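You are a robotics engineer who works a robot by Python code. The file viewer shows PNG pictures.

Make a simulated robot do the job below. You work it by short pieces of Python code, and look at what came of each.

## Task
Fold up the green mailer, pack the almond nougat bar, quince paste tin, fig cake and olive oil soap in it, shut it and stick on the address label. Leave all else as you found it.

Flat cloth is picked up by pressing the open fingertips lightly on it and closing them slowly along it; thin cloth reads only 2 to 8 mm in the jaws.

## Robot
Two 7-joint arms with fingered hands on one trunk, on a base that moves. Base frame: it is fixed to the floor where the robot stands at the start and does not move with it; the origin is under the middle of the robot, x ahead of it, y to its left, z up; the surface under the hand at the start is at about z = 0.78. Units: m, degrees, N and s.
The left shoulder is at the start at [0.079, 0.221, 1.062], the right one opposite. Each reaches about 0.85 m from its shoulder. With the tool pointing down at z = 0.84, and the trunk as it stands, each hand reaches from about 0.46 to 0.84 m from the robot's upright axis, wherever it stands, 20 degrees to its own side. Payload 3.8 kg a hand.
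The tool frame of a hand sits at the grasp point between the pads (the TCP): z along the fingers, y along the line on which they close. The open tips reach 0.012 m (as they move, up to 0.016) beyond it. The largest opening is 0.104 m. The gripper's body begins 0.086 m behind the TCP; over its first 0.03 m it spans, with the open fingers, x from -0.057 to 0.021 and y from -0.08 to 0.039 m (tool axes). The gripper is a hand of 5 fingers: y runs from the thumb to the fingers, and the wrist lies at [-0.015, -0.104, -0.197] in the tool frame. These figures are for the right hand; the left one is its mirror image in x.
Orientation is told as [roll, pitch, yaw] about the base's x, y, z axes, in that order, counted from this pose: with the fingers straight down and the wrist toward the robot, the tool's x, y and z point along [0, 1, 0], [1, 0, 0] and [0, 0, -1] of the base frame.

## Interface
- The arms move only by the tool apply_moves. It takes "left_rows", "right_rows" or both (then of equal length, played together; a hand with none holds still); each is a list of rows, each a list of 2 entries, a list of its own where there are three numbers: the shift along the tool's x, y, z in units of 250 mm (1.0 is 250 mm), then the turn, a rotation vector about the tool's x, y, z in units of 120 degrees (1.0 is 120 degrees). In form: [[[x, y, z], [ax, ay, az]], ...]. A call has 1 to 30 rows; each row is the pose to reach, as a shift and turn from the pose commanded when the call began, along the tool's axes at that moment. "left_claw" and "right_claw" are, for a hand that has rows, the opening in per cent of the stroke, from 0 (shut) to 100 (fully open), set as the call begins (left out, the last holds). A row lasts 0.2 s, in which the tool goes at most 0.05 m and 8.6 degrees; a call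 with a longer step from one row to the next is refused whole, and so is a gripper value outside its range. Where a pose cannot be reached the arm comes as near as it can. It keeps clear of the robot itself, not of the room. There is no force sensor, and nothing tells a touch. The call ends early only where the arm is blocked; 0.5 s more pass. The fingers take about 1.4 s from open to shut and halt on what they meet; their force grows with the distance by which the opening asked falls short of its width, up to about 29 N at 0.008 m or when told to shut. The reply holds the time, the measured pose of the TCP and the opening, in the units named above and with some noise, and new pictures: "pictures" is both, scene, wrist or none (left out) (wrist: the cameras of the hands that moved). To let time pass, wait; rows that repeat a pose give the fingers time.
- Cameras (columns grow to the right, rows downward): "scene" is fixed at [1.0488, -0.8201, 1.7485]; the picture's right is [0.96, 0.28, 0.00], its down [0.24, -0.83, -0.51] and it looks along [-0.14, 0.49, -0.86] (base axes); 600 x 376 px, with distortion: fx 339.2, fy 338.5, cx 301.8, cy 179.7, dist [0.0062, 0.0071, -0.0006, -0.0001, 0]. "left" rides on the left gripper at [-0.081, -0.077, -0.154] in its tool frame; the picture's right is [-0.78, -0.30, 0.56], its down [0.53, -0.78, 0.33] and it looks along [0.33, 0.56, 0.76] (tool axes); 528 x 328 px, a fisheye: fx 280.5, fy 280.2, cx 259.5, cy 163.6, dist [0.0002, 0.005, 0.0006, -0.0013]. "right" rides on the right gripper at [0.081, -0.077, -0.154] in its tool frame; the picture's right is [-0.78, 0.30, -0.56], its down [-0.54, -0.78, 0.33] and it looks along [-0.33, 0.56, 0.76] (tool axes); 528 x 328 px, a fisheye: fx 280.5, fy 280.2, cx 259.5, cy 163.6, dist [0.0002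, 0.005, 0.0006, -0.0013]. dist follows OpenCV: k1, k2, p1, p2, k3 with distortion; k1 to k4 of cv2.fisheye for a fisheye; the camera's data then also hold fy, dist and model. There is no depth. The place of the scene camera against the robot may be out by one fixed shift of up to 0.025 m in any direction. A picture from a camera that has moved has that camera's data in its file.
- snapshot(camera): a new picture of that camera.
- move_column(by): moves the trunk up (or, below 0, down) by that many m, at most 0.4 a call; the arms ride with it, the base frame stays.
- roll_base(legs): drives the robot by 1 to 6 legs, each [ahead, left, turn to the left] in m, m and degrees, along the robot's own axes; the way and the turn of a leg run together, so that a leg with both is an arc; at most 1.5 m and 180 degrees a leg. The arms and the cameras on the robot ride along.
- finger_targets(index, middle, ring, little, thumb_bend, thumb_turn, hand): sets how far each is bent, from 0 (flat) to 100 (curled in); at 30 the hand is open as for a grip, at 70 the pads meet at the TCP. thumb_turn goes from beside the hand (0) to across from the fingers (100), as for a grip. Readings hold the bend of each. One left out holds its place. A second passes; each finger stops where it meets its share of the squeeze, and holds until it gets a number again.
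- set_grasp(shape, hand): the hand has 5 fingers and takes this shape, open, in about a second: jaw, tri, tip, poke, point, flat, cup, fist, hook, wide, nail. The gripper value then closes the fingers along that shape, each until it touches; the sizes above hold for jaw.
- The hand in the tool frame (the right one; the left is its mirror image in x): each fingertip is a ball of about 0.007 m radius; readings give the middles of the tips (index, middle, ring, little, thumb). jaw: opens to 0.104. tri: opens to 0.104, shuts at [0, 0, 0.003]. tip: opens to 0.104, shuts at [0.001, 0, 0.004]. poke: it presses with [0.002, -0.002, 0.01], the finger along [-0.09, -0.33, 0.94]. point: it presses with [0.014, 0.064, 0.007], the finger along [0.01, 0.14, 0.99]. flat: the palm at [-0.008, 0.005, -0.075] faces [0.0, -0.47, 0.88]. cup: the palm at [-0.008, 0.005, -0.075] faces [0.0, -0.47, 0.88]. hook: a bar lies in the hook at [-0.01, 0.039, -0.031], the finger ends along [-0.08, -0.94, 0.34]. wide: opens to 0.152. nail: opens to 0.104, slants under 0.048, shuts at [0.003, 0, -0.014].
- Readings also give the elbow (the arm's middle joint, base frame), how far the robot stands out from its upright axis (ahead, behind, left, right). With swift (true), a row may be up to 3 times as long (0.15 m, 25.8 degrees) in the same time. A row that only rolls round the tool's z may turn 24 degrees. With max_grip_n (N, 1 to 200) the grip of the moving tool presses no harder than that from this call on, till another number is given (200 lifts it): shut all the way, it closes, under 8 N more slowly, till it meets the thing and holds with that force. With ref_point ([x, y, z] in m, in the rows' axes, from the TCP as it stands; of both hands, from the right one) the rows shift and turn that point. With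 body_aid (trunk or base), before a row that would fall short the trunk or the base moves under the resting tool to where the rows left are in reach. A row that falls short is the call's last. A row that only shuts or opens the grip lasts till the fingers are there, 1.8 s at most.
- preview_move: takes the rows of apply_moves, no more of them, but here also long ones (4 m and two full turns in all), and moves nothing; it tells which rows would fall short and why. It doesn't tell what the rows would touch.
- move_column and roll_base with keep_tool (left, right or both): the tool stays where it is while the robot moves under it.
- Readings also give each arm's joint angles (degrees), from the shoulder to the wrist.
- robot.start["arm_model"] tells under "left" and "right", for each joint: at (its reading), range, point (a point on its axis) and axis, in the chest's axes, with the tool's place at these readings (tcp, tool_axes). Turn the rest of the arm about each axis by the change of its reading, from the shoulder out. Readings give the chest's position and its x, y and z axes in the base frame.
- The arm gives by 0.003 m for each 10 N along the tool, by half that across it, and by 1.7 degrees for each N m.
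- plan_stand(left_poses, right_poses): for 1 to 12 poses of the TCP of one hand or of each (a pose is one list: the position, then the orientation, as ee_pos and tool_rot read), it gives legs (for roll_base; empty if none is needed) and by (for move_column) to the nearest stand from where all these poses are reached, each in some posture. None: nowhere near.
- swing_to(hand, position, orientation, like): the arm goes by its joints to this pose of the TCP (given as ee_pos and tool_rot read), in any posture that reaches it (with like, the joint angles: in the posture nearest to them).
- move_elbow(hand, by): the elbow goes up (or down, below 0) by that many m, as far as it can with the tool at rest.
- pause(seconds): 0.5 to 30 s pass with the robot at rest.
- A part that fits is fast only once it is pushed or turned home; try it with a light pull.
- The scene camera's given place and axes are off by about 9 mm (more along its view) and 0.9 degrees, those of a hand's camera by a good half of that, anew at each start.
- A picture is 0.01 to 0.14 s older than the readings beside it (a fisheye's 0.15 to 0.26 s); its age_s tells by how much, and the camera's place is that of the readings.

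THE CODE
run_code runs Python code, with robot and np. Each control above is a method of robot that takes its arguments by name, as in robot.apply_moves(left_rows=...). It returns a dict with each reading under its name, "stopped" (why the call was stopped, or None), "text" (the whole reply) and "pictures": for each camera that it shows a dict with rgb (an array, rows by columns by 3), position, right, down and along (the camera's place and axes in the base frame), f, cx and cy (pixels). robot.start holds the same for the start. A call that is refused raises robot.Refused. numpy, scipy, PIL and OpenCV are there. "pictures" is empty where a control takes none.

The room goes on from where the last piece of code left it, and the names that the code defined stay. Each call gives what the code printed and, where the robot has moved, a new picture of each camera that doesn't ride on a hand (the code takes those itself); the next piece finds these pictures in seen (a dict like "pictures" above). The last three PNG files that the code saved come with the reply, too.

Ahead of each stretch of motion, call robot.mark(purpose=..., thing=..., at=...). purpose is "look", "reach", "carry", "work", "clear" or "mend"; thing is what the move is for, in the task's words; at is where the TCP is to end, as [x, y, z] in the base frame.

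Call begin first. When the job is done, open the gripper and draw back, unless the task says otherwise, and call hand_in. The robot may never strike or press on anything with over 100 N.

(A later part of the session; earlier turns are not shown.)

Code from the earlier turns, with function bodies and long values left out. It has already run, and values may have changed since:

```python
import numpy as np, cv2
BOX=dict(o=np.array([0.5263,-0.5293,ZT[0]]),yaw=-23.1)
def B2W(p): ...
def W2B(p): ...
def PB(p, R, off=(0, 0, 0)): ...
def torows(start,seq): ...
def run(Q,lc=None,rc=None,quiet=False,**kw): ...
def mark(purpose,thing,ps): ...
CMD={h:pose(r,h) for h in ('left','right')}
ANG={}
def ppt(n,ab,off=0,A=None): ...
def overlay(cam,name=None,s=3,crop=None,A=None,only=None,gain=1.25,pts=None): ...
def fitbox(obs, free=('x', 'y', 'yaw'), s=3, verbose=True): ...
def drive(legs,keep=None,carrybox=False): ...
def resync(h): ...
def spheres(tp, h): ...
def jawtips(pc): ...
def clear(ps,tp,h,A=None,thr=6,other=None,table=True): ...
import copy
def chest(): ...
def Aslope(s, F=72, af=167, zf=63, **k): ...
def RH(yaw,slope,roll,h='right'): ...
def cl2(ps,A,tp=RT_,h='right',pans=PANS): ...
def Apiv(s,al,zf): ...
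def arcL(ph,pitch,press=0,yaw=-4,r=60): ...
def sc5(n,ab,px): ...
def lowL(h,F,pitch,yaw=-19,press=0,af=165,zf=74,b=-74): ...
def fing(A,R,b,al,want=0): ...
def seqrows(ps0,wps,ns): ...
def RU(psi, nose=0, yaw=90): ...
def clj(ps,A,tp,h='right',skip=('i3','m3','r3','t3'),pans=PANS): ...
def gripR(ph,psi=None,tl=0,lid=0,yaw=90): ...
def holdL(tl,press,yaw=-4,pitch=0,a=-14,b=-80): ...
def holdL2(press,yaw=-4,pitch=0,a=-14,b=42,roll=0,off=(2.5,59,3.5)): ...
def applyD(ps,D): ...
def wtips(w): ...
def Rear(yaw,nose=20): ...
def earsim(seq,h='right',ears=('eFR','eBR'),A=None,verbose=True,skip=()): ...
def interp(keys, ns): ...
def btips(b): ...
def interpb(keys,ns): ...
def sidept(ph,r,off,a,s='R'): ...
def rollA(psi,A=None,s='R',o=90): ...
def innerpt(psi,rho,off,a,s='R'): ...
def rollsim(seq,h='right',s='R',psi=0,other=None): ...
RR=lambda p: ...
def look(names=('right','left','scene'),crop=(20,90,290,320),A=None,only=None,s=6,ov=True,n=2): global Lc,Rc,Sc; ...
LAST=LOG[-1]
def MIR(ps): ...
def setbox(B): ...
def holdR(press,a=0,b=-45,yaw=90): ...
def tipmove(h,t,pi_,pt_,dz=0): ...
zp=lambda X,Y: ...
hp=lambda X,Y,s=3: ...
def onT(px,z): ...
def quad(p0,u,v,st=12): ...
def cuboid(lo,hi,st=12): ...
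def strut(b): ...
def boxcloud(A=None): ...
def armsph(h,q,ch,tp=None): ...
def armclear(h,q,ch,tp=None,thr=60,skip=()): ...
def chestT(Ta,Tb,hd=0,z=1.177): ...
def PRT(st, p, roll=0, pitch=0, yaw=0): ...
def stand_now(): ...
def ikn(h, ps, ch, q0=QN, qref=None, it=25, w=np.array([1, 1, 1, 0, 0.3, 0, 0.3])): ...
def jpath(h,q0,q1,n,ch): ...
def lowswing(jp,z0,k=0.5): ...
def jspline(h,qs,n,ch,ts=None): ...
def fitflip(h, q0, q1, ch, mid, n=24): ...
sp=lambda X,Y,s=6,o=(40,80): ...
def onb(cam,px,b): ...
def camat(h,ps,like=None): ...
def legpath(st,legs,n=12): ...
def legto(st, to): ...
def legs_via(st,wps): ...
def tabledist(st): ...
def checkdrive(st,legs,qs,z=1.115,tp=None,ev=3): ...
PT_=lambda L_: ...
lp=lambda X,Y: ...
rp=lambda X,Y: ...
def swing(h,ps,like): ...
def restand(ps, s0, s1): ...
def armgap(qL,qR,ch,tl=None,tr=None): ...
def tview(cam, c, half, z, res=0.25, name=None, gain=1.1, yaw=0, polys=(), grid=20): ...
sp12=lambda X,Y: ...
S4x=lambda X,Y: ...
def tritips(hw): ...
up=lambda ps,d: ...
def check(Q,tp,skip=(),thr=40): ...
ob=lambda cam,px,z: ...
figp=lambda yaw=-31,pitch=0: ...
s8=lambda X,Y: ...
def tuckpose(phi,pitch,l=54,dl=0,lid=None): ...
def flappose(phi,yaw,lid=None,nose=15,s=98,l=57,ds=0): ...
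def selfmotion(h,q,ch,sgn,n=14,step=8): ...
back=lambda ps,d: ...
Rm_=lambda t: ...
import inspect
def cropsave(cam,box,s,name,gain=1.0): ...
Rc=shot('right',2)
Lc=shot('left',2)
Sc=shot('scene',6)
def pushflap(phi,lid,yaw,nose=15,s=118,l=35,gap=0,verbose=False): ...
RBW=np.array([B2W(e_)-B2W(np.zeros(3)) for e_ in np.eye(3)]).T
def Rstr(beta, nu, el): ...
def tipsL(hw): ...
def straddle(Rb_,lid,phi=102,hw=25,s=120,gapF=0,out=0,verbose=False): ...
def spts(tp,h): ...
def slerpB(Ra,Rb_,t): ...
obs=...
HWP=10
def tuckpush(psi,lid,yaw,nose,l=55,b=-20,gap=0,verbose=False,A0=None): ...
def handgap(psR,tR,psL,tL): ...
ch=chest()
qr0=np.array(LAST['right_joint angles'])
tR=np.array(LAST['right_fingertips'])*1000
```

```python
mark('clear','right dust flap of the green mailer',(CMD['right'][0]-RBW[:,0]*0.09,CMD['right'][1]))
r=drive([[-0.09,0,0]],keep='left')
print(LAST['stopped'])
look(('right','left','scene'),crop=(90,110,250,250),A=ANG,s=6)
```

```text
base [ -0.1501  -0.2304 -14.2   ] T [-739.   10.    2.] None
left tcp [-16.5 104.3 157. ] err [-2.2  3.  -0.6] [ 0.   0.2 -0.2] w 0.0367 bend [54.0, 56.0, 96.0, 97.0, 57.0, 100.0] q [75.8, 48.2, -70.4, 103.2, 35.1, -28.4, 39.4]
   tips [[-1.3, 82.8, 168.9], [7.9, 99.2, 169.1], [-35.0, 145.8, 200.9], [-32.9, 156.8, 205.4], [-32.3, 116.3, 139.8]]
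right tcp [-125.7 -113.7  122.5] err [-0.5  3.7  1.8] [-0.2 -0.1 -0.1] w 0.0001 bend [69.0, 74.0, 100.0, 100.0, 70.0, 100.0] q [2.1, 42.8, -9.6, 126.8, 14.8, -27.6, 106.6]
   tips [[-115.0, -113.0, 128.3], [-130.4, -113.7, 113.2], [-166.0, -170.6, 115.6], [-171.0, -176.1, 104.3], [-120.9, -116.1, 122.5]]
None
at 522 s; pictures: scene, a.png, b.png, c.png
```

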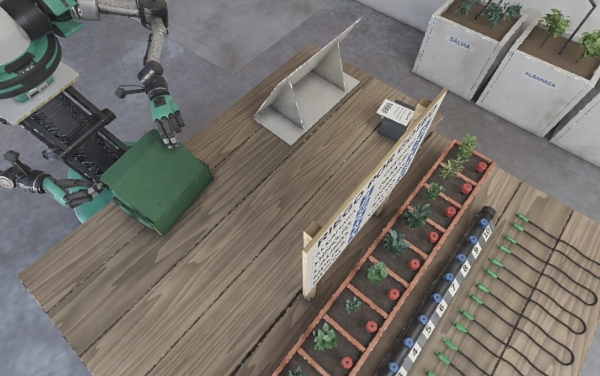

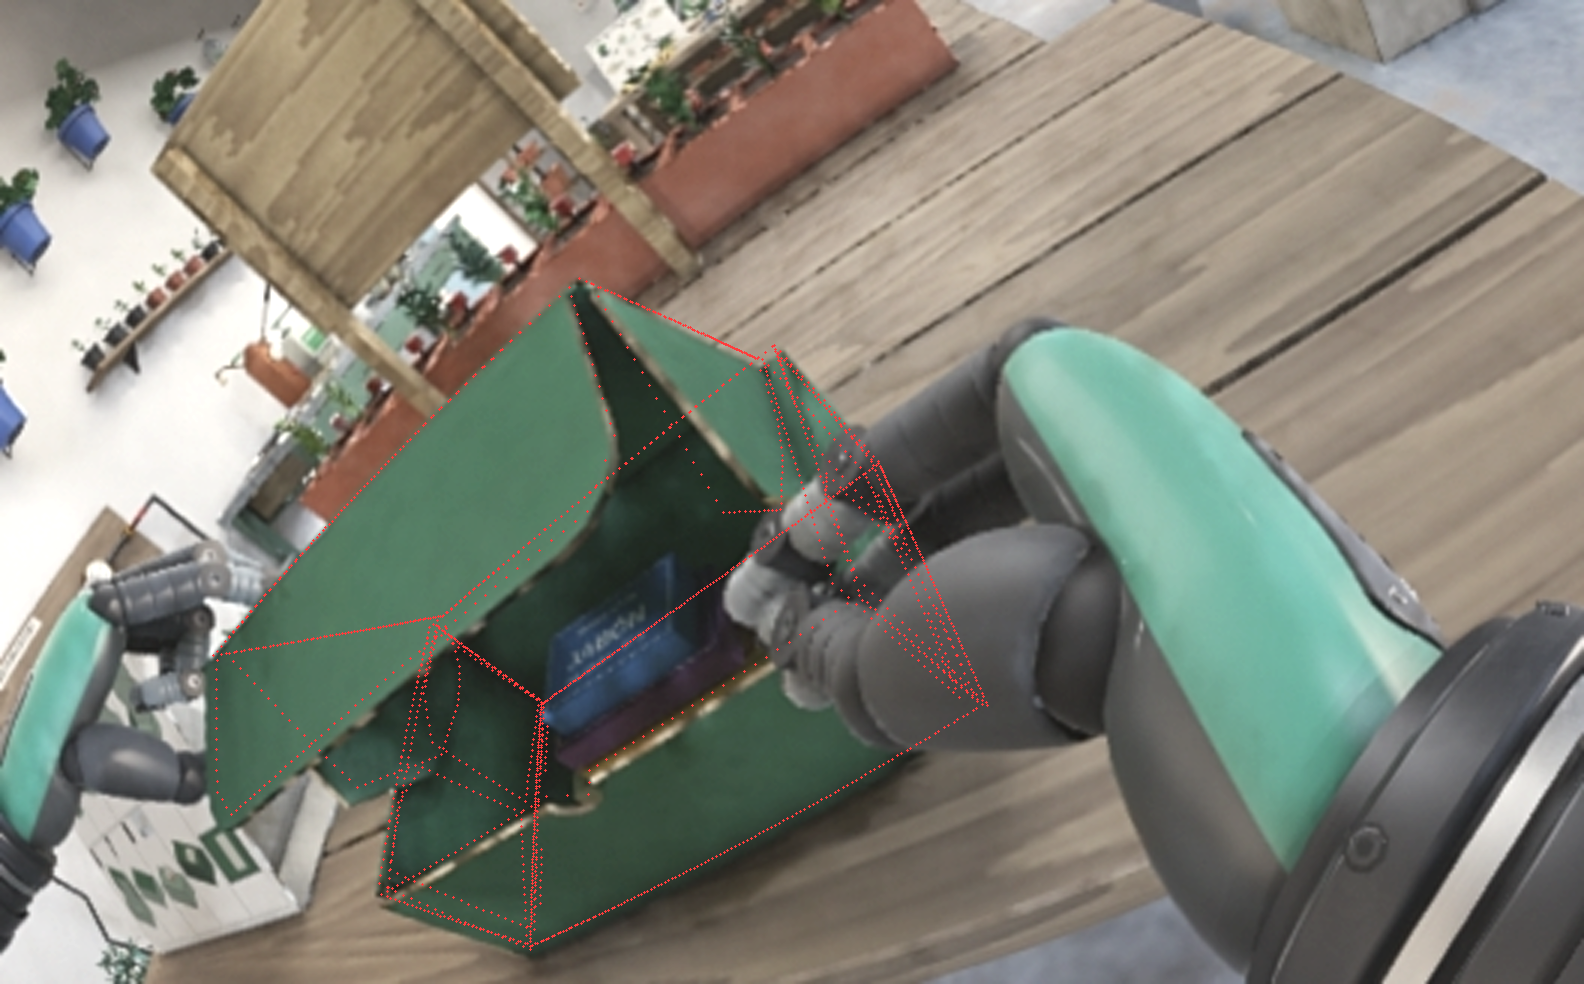

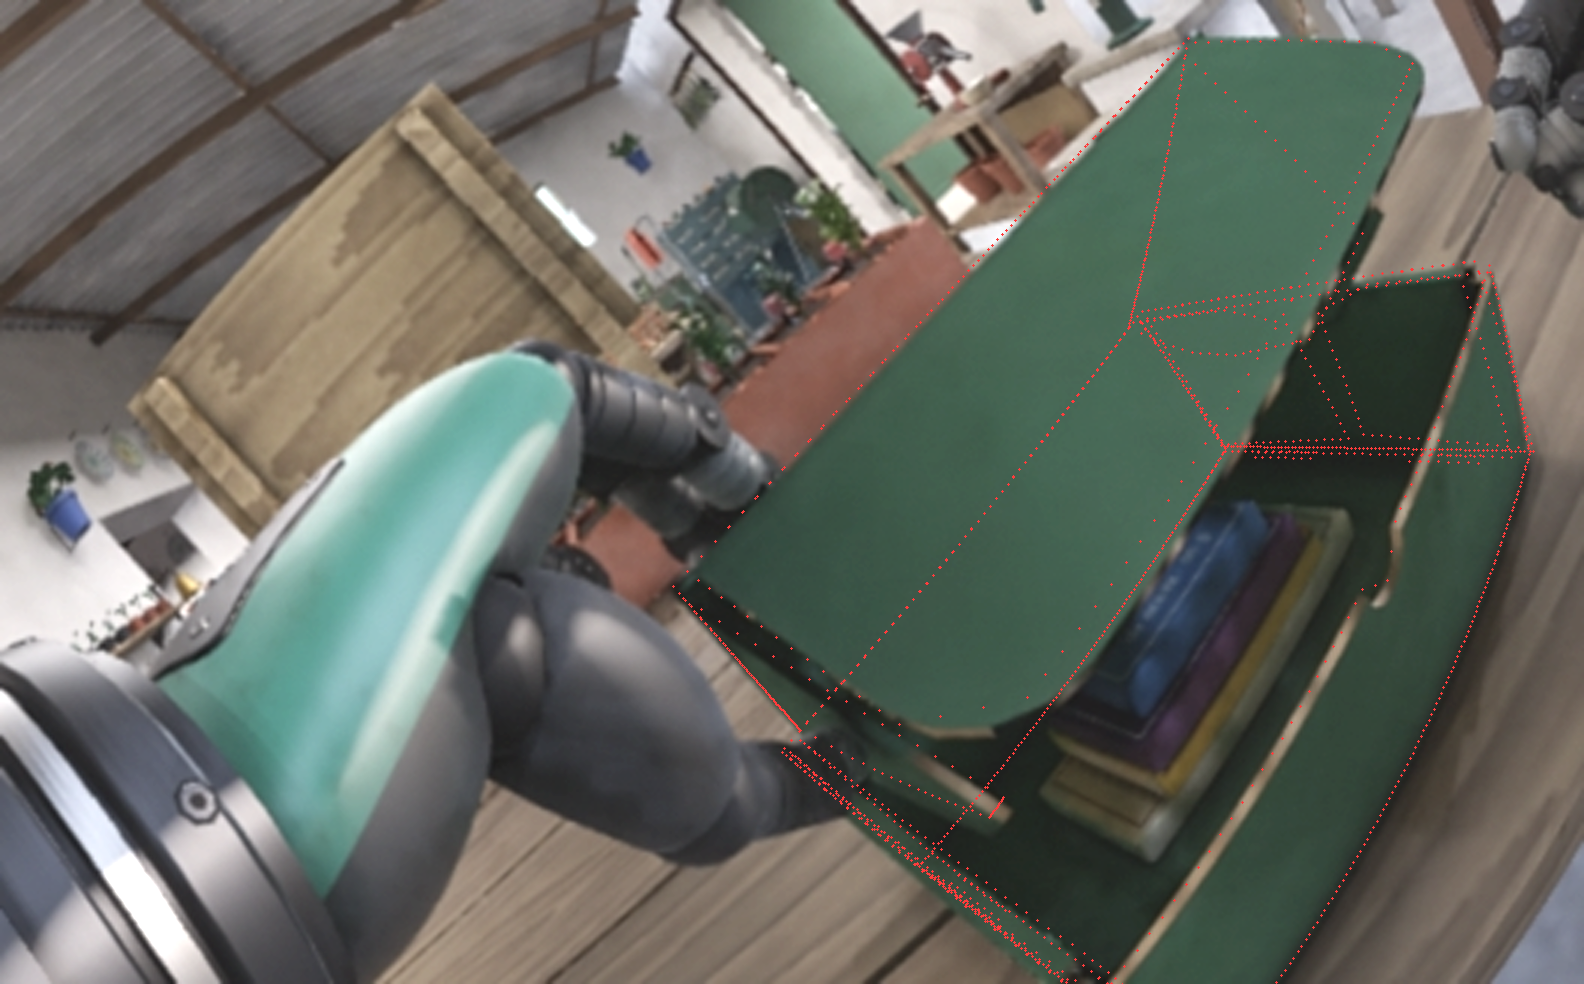

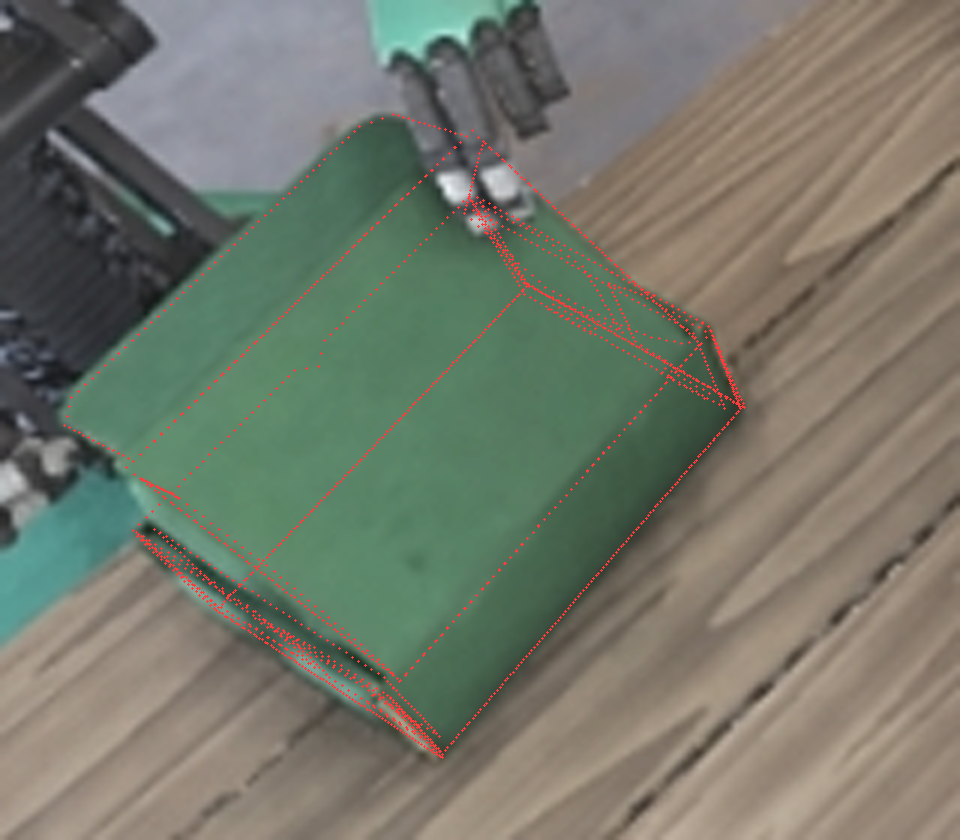

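```python
ANG.update(dR=89.5,dL=97,lid=50.3,tuck=64)
resync('right')
ch=chest()
def lidpress(Rb_,lid,tp,s=118,b=80,gap=0):
    A=dict(ANG); A.update(lid=lid)
    t=tp.copy(); t[:,0]*=-1; tb=t@Rb_.T
    pl=ppt('lid',(163+s,b),0,A); nl=ppt('lid',(163+s,b),1,A)-pl
    if nl[2]<0: nl=-nl
    d_=tb[:2]@nl
    p=pl-tb[0]+nl*(8.5+gap+d_[0]-d_.min())
    return (B2W(p/1000),RBW@Rb_),A
tpL=np.array(LAST['left_fingertips'])*1000; tpL[:,0]*=-1; print(np.round(tpL,1))
tpO=tpL.copy(); tpO[4]=[0,-66,0]
ql=np.array(LAST['left_joint angles'])
p_,A_=lidpress(Rstr(28,70,41),50.3,tpL,s=119,b=82); print(np.round(W2B(p_[0])*1000,1),np.round(W2B(CMD['left'][0])*1000,1))
for ld_,be_,nu_,el_,tu_ in ((58,28,70,42,100),(66,30,70,43,102),(73,32,70,44,98),(83,35,70,45,90),(93,38,70,46,84)):
    p_,A_=lidpress(Rstr(be_,nu_,el_),ld_,tpO,s=118,b=82); A_.update(tuck=tu_,dL=90)
    res=ikn('left',p_,ch,ql,ql,it=40); ql=np.array(res[2])
    print(ld_,np.round(W2B(p_[0])*1000),res,clear(p_,tpO,'left',A_,thr=10))
```

```text
[[  8.9  26.8   4.5]
 [ -9.8  25.3   3.9]
 [-25.5  -7.  -57.2]
 [-35.9  -8.2 -63.2]
 [ -0.6 -26.5   2.9]]
[-13.  103.3 160.5] [-14.3 101.3 157.6]
58 [-23. 103. 148.] (0, 0, [74, 49, -70, 105, 29, -27, 43]) {'i3-lid': 0, 'm3-lid': 6}
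66 [-32. 104. 135.] (0, 0, [72, 50, -71, 106, 27, -26, 43]) {'i3-lid': 0, 'm3-lid': 5, 't3-oL': 8, 't3-sL': 8}
73 [-38. 105. 122.] (0, 0, [71, 51, -72, 106, 25, -24, 42]) {'i3-lid': 0, 'm3-lid': 5, 't3-eFL': 10, 't3-oL': 8, 't3-sL': 8}
83 [-43. 105. 103.] (0, 0, [70, 51, -73, 106, 24, -21, 40]) {'i3-lid': 0, 'm3-lid': 4}
93 [-45. 106.  84.] (0, 0, [69, 51, -75, 104, 23, -19, 37]) {'i3-lid': 0, 'm3-lid': 3}
at 522 s; pictures: none, as the robot has not moved
```

```python
qr=np.array(LAST['right_joint angles'])
YW,NO,BB=22,24,-25
T0,_=tuckpush(64,53,YW,NO,l=52,b=BB,gap=6,verbose=True)
Ra=CMD['right'][1]
w1=(B2W(np.array([-132,-88,160])/1000),slerpB(Ra,T0[1],0.4))
w2=(B2W(np.array([-116,-45,190])/1000),slerpB(Ra,T0[1],0.85))
prof4=[(76,55,53),(89,57,54),(102,59,54)]
TP=[tuckpush(ps__,ld_,YW,NO,l=l_,b=BB,gap=0.5,verbose=True)[0] for ps__,ld_,l_ in prof4]
wpR=[w1,w2,T0]+TP; ns=[3,3,2,2,2,2]
QR=seqrows(CMD['right'],wpR,ns)
for i,p_ in enumerate(QR[:8]):
    res=ikn('right',p_,ch,qr,qr,it=40); qr=np.array(res[2])
    print(i,np.round(W2B(p_[0])*1000),res,clear(p_,tritips(HWP),'right',ANG,thr=10))
for (ps__,ld_,l_),p_ in zip(prof4,TP):
    A_=dict(ANG);A_.update(tuck=ps__,lid=ld_)
    res=ikn('right',p_,ch,qr,qr,it=40); qr=np.array(res[2])
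    print(np.round(W2B(p_[0])*1000),res,clear(p_,tritips(HWP),'right',A_,thr=6))
pv=robot.preview_move(right_rows=torows(CMD['right'],QR)); print(pv['text'][:100])
ql=np.array(LAST['left_joint angles'])
for ld_,be_,nu_,el_,tu_ in ((59,28,73,42,100),(66,30,76,42,102),(73,32,78,42,98),(83,35,80,43,90),(93,38,82,44,84)):
    p_,A_=lidpress(Rstr(be_,nu_,el_),ld_,tpO,s=118,b=82); A_.update(tuck=tu_,dL=90)
    res=ikn('left',p_,ch,ql,ql,it=40); ql=np.array(res[2])
    print(ld_,np.round(W2B(p_[0])*1000),res,clear(p_,tpO,'left',A_,thr=10))
```

```text
tips l,d,z [[45.8, 17.8, 189.6], [58.2, 6.0, 173.7], [59.4, 15.1, 181.6]] tip [-104.5    0.   152.8]
   tips l,d,z [[45.5, 9.0, 165.7], [60.5, 0.5, 149.8], [59.4, 9.6, 157.7]] tip [-98.2   0.  132.5]
   tips l,d,z [[45.7, 4.8, 147.2], [62.3, 0.5, 131.3], [58.9, 9.0, 139.2]] tip [-87.1   0.  114.2]
   tips l,d,z [[45.4, 0.5, 132.5], [62.6, 0.6, 116.6], [57.1, 8.0, 124.5]] tip [-72.7   0.   99.9]
0 [-127. -105.  135.] (0, 0, [3, 38, -11, 131, 6, -37, 111]) {}
1 [-130.  -97.  147.] (0, 0, [5, 34, -14, 134, -1, -46, 114]) {'i3-tuck': 10}
2 [-132.  -88.  160.] (0, 0, [8, 31, -17, 137, -8, -56, 115]) {}
3 [-127.  -74.  170.] (0, 0, [14, 25, -24, 136, -17, -66, 116]) {'m2-tuck': 3, 'm3-tuck': 3}
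4 [-121.  -59.  180.] (0, 0, [19, 19, -29, 134, -24, -75, 117]) {'m2-tuck': 4, 'm3-tuck': 4}
5 [-116.  -45.  190.] (0, 0, [24, 13, -34, 131, -32, -83, 117]) {}
6 [-107.  -31.  187.] (0, 0, [27, 10, -37, 127, -36, -85, 118]) {'m2-tuck': 6, 'm3-tuck': 6}
7 [-98. -17. 183.] (0, 0, [30, 7, -39, 122, -40, -87, 120]) {'m2-tuck': 1, 'm3-tuck': 0, 't3-tuck': 8}
[-95. -17. 159.] (0, 0, [28, 8, -40, 120, -41, -84, 123]) {'m2-tuck': 0, 'm3-tuck': 0}
[-90. -17. 141.] (0, 0, [27, 9, -40, 118, -41, -82, 126]) {'m2-tuck': 0, 'i3-tuck': 5, 'm3-tuck': 0}
[-80. -17. 126.] (0, 0, [27, 9, -40, 115, -41, -80, 128]) {'i2-tuck': 4, 'i3-tuck': 0, 'm2-tuck': -1, 'm3-tuck': -1}
every row is in reach
right fingertips at the last pose, as now bent (base frame): [[0.407, -0.441, 
59 [-25. 103. 147.] (0, 0, [73, 48, -70, 106, 24, -31, 46]) {'i3-lid': 0, 'm3-lid': 6}
66 [-33. 104. 136.] (0, 0, [71, 49, -70, 108, 19, -33, 47]) {'i3-lid': 0, 'm3-lid': 6, 't3-oL': 9, 't3-sL': 9}
73 [-39. 104. 124.] (0, 0, [70, 49, -71, 109, 16, -34, 46]) {'i3-lid': 0, 'm3-lid': 6, 't3-eFL': 10, 't3-oL': 8, 't3-sL': 8}
83 [-45. 105. 105.] (0, 0, [68, 49, -72, 110, 10, -33, 47]) {'i3-lid': 0, 'm3-lid': 6}
93 [-47. 106.  85.] (0, 0, [66, 49, -73, 109, 4, -32, 47]) {'i3-lid': 0, 'm3-lid': 6}
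at 522 s; pictures: scene
```

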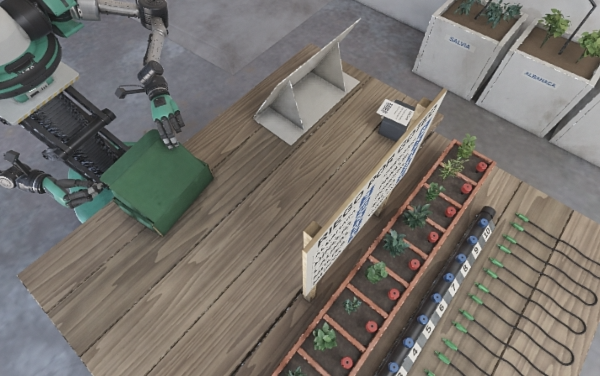

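```python
w1=(B2W(np.array([-141,-88,162])/1000),slerpB(Ra,T0[1],0.4))
w2=(B2W(np.array([-120,-45,195])/1000),slerpB(Ra,T0[1],0.85))
wpR=[w1,w2,T0]+TP; ns=[3,3,2,2,2,2]
QR=seqrows(CMD['right'],wpR,ns)
wpL=[lidpress(Rstr(28,nu_,el_),ld_,tpL,s=119,b=80.5,gap=-3)[0] for ld_,nu_,el_ in ((51,70.5,41),(52,71,41),(53,71.5,41.3),(55,72,41.6),(57,72.5,42),(59,73,42))]
QL=seqrows(CMD['left'],wpL,ns)
mark('work','tuck flap of the green mailer',TP[-1])
r=run({'right':QR,'left':QL},rc=6)
A=dict(ANG); A.update(lid=59,tuck=102,dL=93)
look(('right','left','scene'),crop=(90,110,250,250),A=A,s=6)
```

```text
MSG ["left joints allow a turn about the tool's z of: [20.0, -140.0]", "right joints allow a turn about the tool's z of: [70.0, -210.0]"]
right tcp [-78.3 -19.3 125.8] err [ 1.8 -2.  -0.3] [-0.   0.  -0.1] w 0.0059 bend [68.0, 67.0, 95.0, 96.0, 68.0, 100.0] q [30.4, 13.0, -43.3, 114.6, -37.9, -82.6, 131.7]
   tips [[-67.8, -25.9, 131.6], [-74.8, -28.1, 116.9], [-137.9, -34.9, 125.7], [-148.4, -37.9, 118.8], [-79.5, -7.6, 124.0]]
left tcp [-29.9 102.8 145.1] err [-2.9  1.1  0.3] [-0.3  0.5 -0.3] w 0.0406 bend [54.0, 55.0, 95.0, 96.0, 55.0, 100.0] q [70.3, 48.6, -67.4, 107.4, 24.5, -31.4, 44.3]
   tips [[-14.3, 81.9, 157.0], [-5.0, 97.0, 158.5], [-49.7, 141.4, 186.8], [-48.6, 155.1, 193.3], [-45.8, 116.4, 126.5]]
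at 525 s; pictures: scene, a.png, b.png, c.png
```

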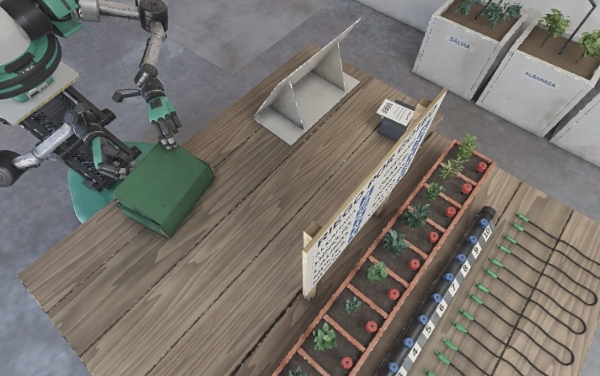

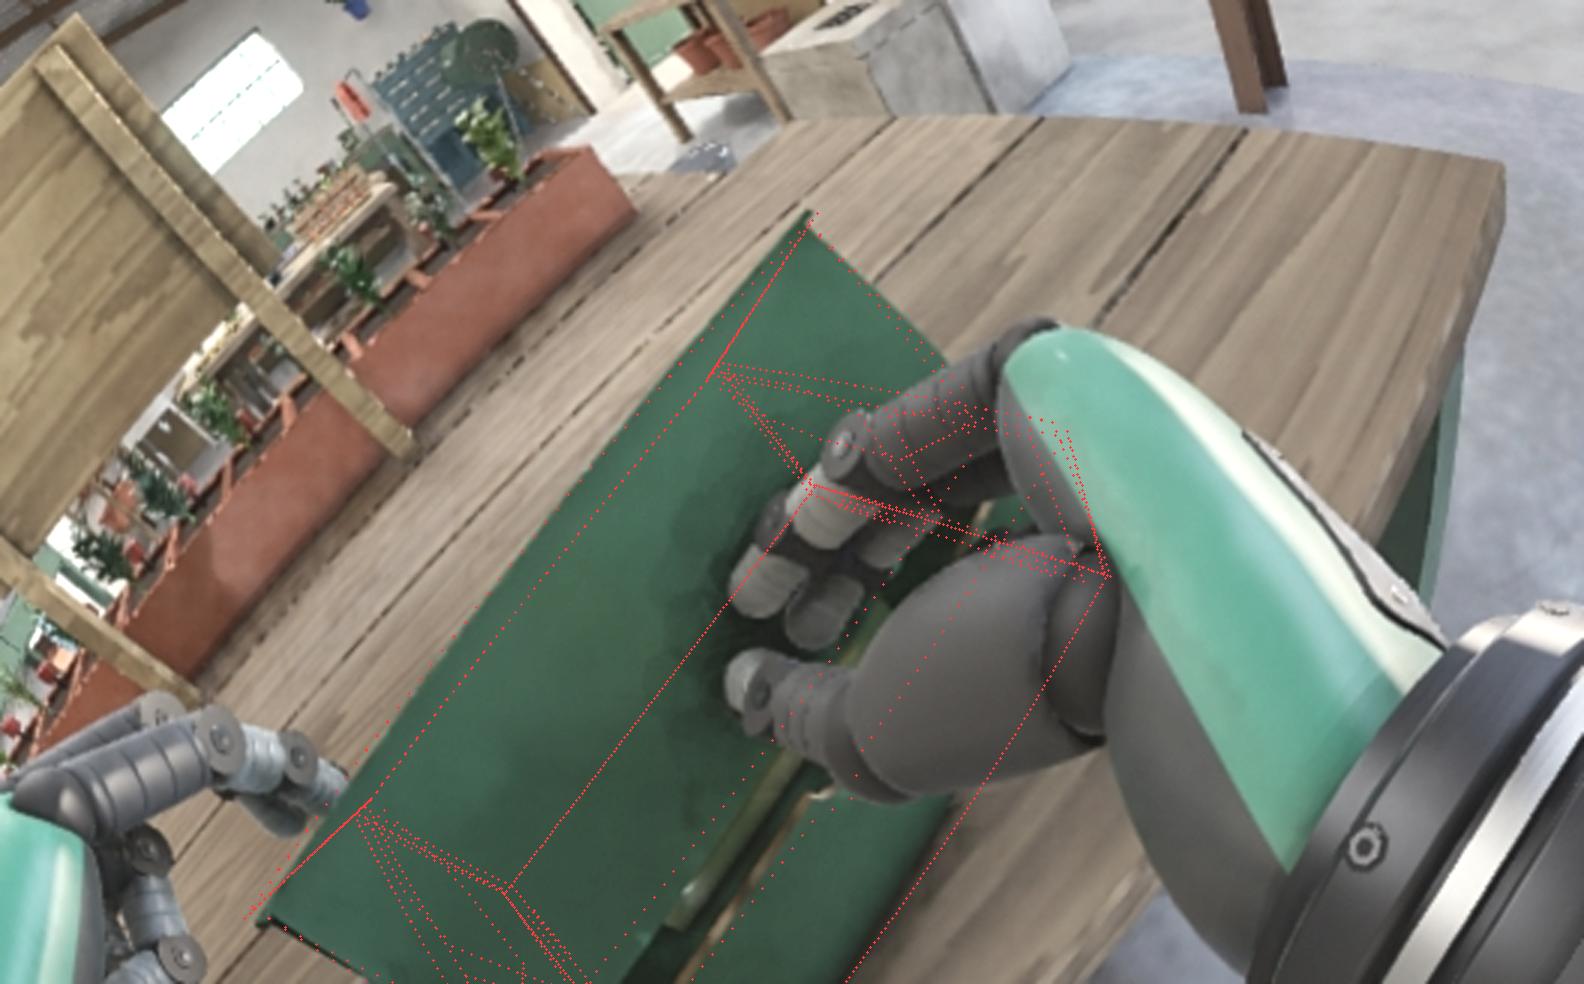

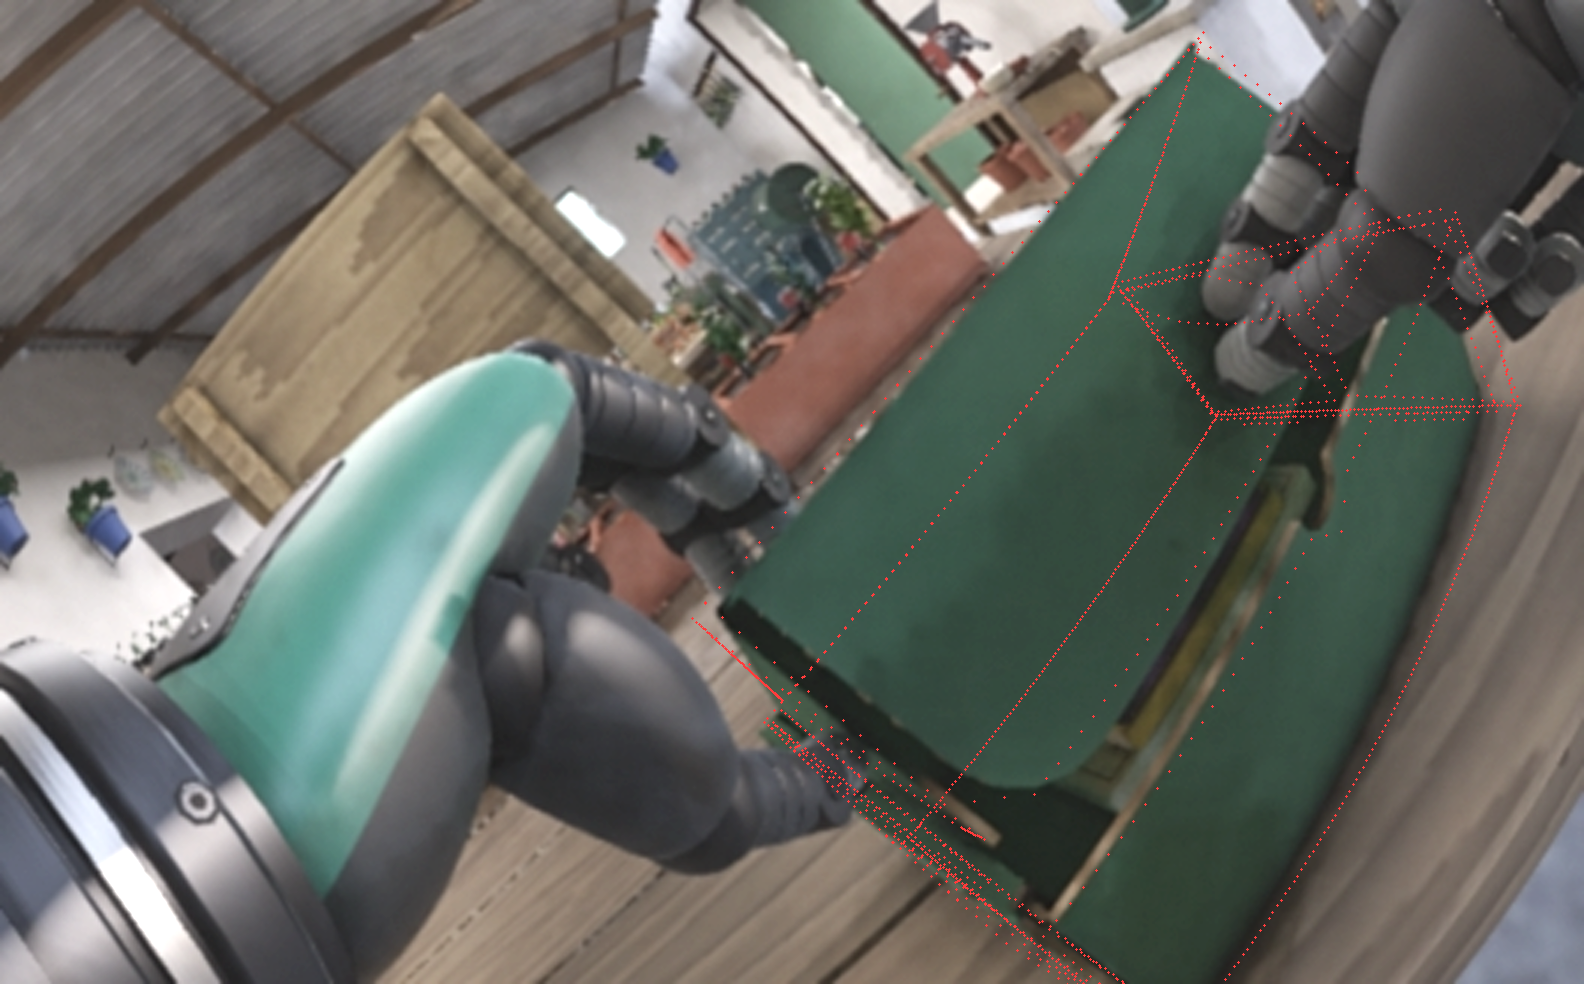

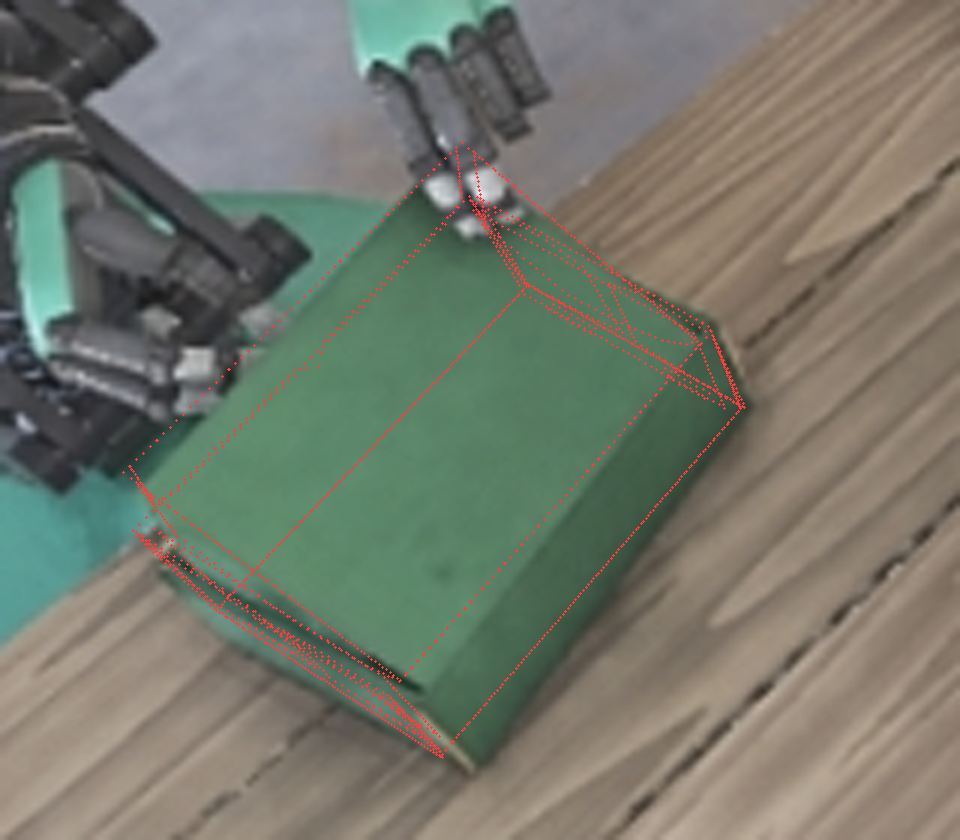

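```python
BOXprev=copy.deepcopy(BOX); print(BOX)
ANG.update(lid=63,tuck=98,dL=90,dR=90)
obs=[(Rc,'lid',(317,-112),(808,213)),(Rc,'lid',(317,112),(259,922)),(Lc,'lid',(317,112),(723,612)),(Lc,'lid',(317,-112),(1193,44)),
     (Lc,'F',(-163,121),(1057,918)),(Lc,'F',(-163,11),(1297,523)),(Rc,'F',(-163,11),(805,795)),
     (Sc,'B',(79.5,-121),(476,770),6,(90,110)),(Sc,'B',(79.5,121),(755,405),6,(90,110)),(Sc,'lid',(163,-112),(424,690),6,(90,110))]
fitbox(obs,free=('x','y','yaw','lid','B'))
print(BOX,ANG)
overlay(Rc,'a.png',4,(60,40,400,328),ANG,None,1.4)
overlay(Lc,'b.png',4,(200,0,528,328),ANG,None,1.6)
overlay(Sc,'c.png',6,(90,110,250,250),ANG,None,1.2)
```

```text
{'o': array([ 0.48077775, -0.43643307,  0.7803    ]), 'yaw': np.float64(-14.214283998596603)}
{'x': 488.5, 'y': -439.6, 'yaw': -10.6, 'lid': 57.1, 'B': 90.1} res px [-0.5, -0.4, 2.4, -0.1, -0.4, 0.3, -0.1, -0.3, -2.7, 2.1, 0.0, -2.4, 0.4, -2.9, -1.0, -1.3, -1.7, -0.2, -0.3, -1.0]
{'o': array([ 0.48845784, -0.43960272,  0.7803    ]), 'yaw': np.float64(-10.635108339656501)} {'F': np.float64(85.152314115157), 'rx': 0, 'ry': 0, 'tz': 0, 'B': np.float64(90.10073634017222), 'lid': np.float64(57.072712854868286), 'oR': 90, 'oL': 90, 'eFR': 90, 'eBR': 90, 'dR': 90, 'tilt': 0, 'dL': 90, 'sR': 90.0, 'iR': 90.0, 'eBL': 89, 'eFL': 89, 'sL': 90.0, 'iL': 90.0, 'tuck': 98}
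at 525 s; pictures: a.png, b.png, c.png
```

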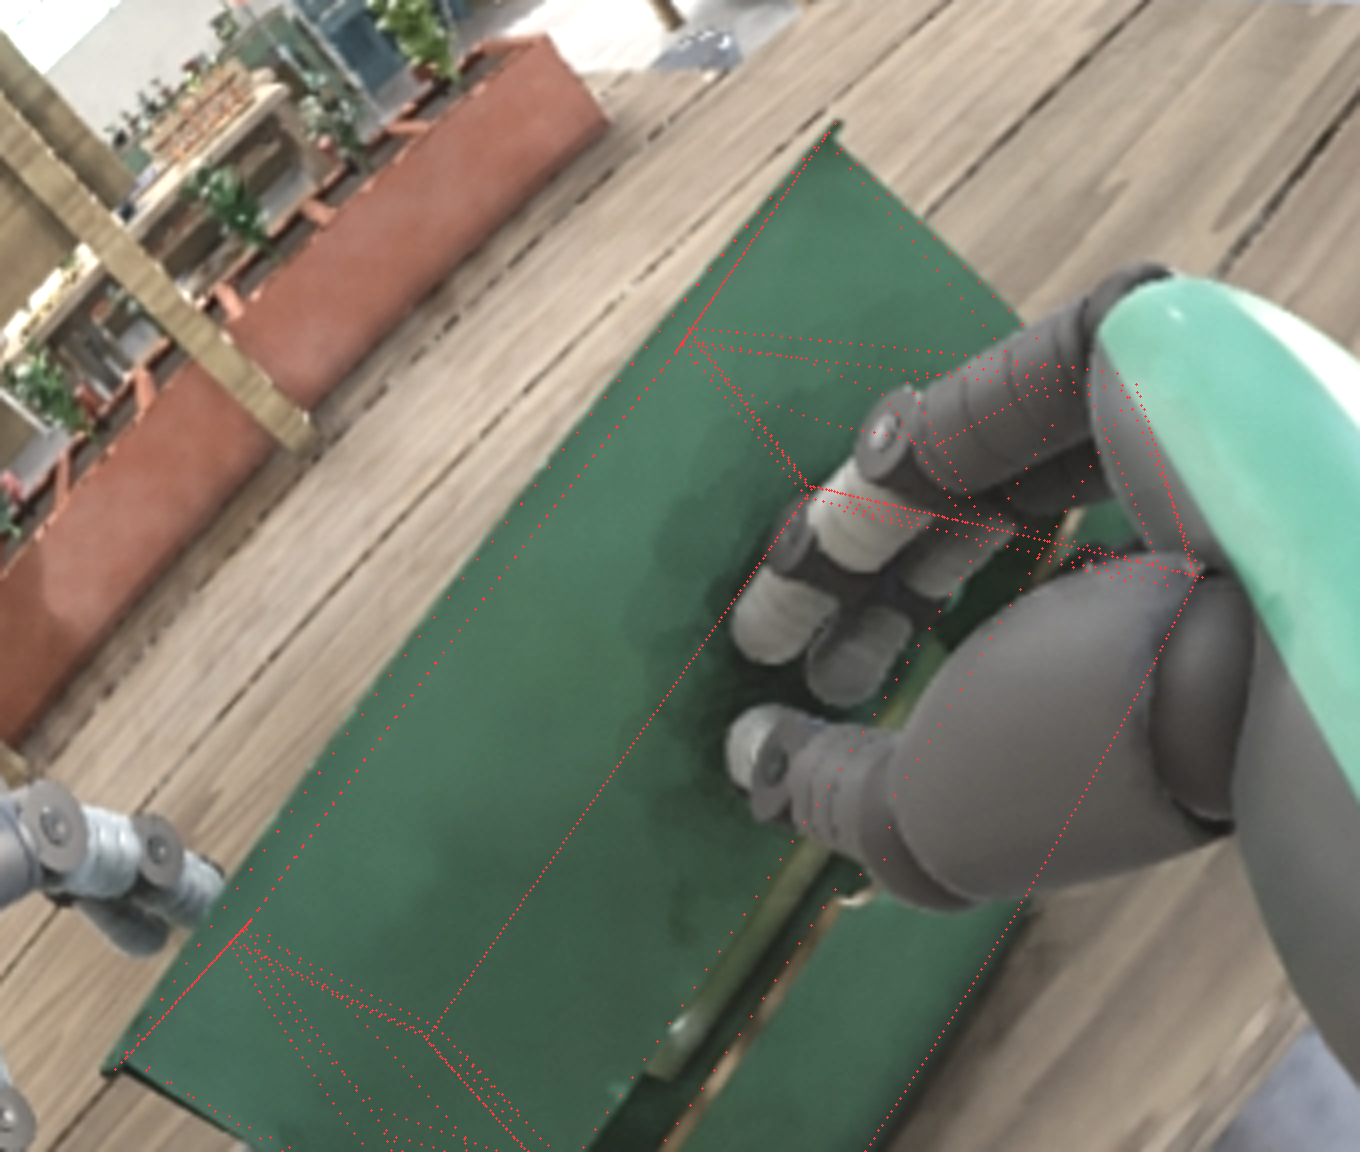

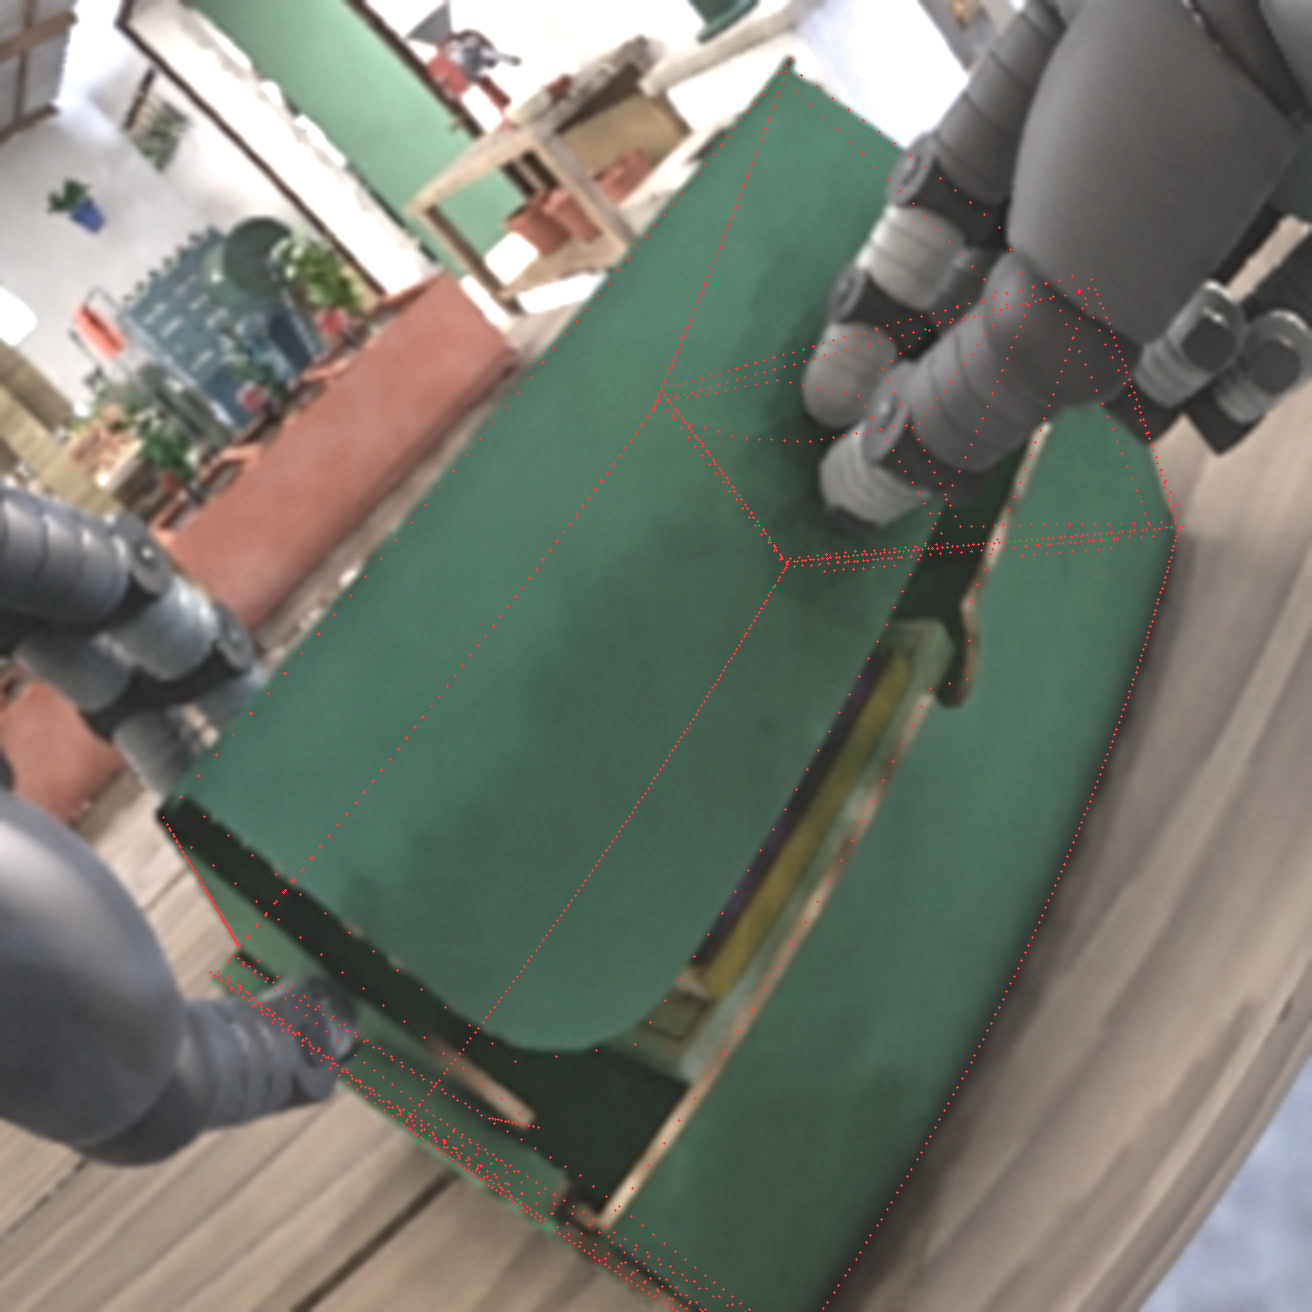

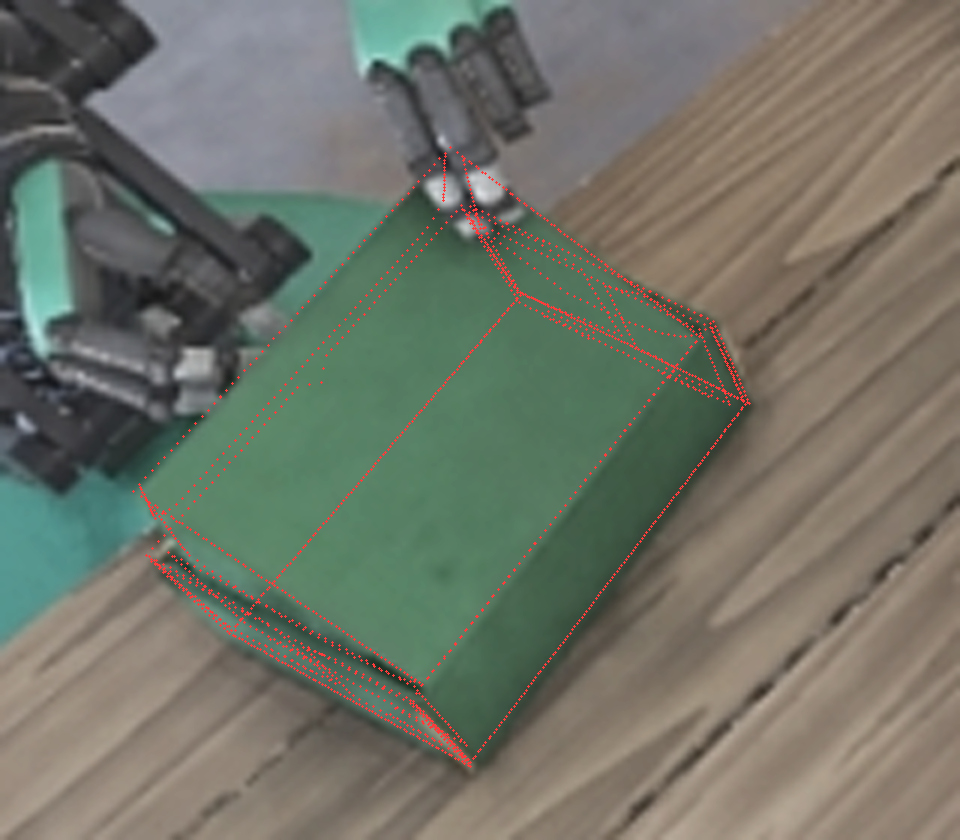

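```python
RBW=np.array([B2W(e_)-B2W(np.zeros(3)) for e_ in np.eye(3)]).T
ch=chest()
print('R',np.round(W2B(CMD['right'][0])*1000,1),np.round(W2B(np.array(LAST['right_ee_pos']))*1000,1),'L',np.round(W2B(CMD['left'][0])*1000,1),np.round(W2B(np.array(LAST['left_ee_pos']))*1000,1))
resync('right');resync('left')
p_,_=tuckpush(98,57.1,18.4,24,l=54,b=-28,verbose=True); print(np.round(W2B(p_[0])*1000,1))
tpL=np.array(LAST['left_fingertips'])*1000; tpL[:,0]*=-1
p_,_=lidpress(RBW.T@CMD['left'][1],57.1,tpL,s=120,b=82,gap=-4.7); print(np.round(W2B(p_[0])*1000,1))
qr=np.array(LAST['right_joint angles']); 
for psi_,ld_,l_,b_,yw_ in ((86,56,56,-10,21),(84,56,58,15,24),(92,56.5,59,32,25),(101,57.5,58,34,25),(107,59,56,34,25),(106,63,48,34,25),(103,69,36,34,25)):
    pr_,A_=tuckpush(psi_,ld_,yw_,27,l=l_,b=b_,verbose=True)
    pl_,_=lidpress(Rstr(27,75,42),ld_,tpO,s=118,b=82,gap=-4.7)
    res=ikn('right',pr_,ch,qr,qr,it=60); qr=np.array(res[2])
    print('  ',psi_,ld_,np.round(W2B(pr_[0])*1000),res,handgap(pr_,tritips(HWP),pl_,tpO),clear(pr_,tritips(HWP),'right',A_,thr=5))
```

```text
R [-89.2 -10.6 126.1] [-87.5 -12.7 125.8] L [-28.8 104.9 144.8] [-31.6 106.2 145.1]
   tips l,d,z [[45.4, 0.6, 131.3], [62.6, 0.0, 115.4], [56.9, 6.5, 123.3]] tip [-82.4   0.   98.8]
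[-87.9 -19.8 124.9]
[-33.4 104.2 142. ]
   tips l,d,z [[47.6, 3.7, 141.1], [64.4, 0.0, 125.6], [60.8, 7.9, 133.3]] tip [-95.8   0.  110.4]
   86 56 [-98.  -2. 135.] (0, 0, [31, 13, -43, 118, -34, -86, 127]) (42, np.str_('wrist'), np.str_('cam')) {'m2-tuck': 0, 'i3-tuck': 4, 'm3-tuck': 0}
   tips l,d,z [[49.7, 4.4, 141.3], [66.3, -0.0, 125.8], [63.6, 8.8, 133.5]] tip [-97.9   0.  112.1]
   84 56 [-102.   22.  135.] (0, 0, [31, 11, -45, 117, -35, -85, 126]) (30, np.str_('wrist'), np.str_('cam')) {'m2-tuck': -1, 'i3-tuck': 4, 'm3-tuck': -1}
   tips l,d,z [[50.5, 2.0, 132.4], [67.5, -0.0, 116.9], [63.7, 8.6, 124.6]] tip [-89.3   0.  104.3]
   92 56.5 [-96.  39. 126.] (0, 0, [32, 9, -46, 114, -36, -83, 127]) (18, np.str_('wrist'), np.str_('cam')) {'m2-tuck': -2, 'i3-tuck': 2, 'm3-tuck': -2}
   tips l,d,z [[49.5, -0.0, 124.9], [66.5, 1.0, 109.3], [61.3, 8.9, 117.1]] tip [-78.8   0.   96.1]
   101 57.5 [-88.  41. 119.] (0, 0, [32, 9, -46, 112, -36, -81, 127]) (14, np.str_('wrist'), np.str_('cam')) {'i2-tuck': 3, 'i3-tuck': 0, 'm2-tuck': -1, 'm3-tuck': -1}
   tips l,d,z [[47.6, 0.0, 120.2], [64.4, 3.2, 104.7], [58.2, 10.3, 112.4]] tip [-71.3   0.   89.6]
   107 59 [-84.  41. 114.] (0, 0, [32, 8, -46, 111, -36, -80, 128]) (13, np.str_('wrist'), np.str_('cam')) {'i2-tuck': 2, 'i3-tuck': 0, 'm2-tuck': 0, 'm3-tuck': 0}
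   tips l,d,z [[39.7, 0.0, 117.6], [56.3, 4.1, 102.1], [49.7, 10.9, 109.8]] tip [-72.5   0.   79.4]
   106 63 [-85.  41. 112.] (0, 0, [32, 9, -46, 111, -36, -80, 128]) (10, np.str_('wrist'), np.str_('cam')) {'i2-tuck': 2, 'i3-tuck': 0, 'm2-tuck': 1, 'm3-tuck': 1}
   tips l,d,z [[27.8, 0.0, 113.8], [44.2, 5.0, 98.3], [37.3, 11.4, 106.0]] tip [-75.1   0.   64. ]
   103 69 [-88.  41. 108.] (0, 0, [31, 9, -46, 111, -36, -80, 129]) (6, np.str_('wrist'), np.str_('cam')) {'i2-tuck': 2, 'i3-tuck': 0, 'm2-tuck': 2, 'm3-tuck': 2}
at 525 s; pictures: none, as the robot has not moved
```

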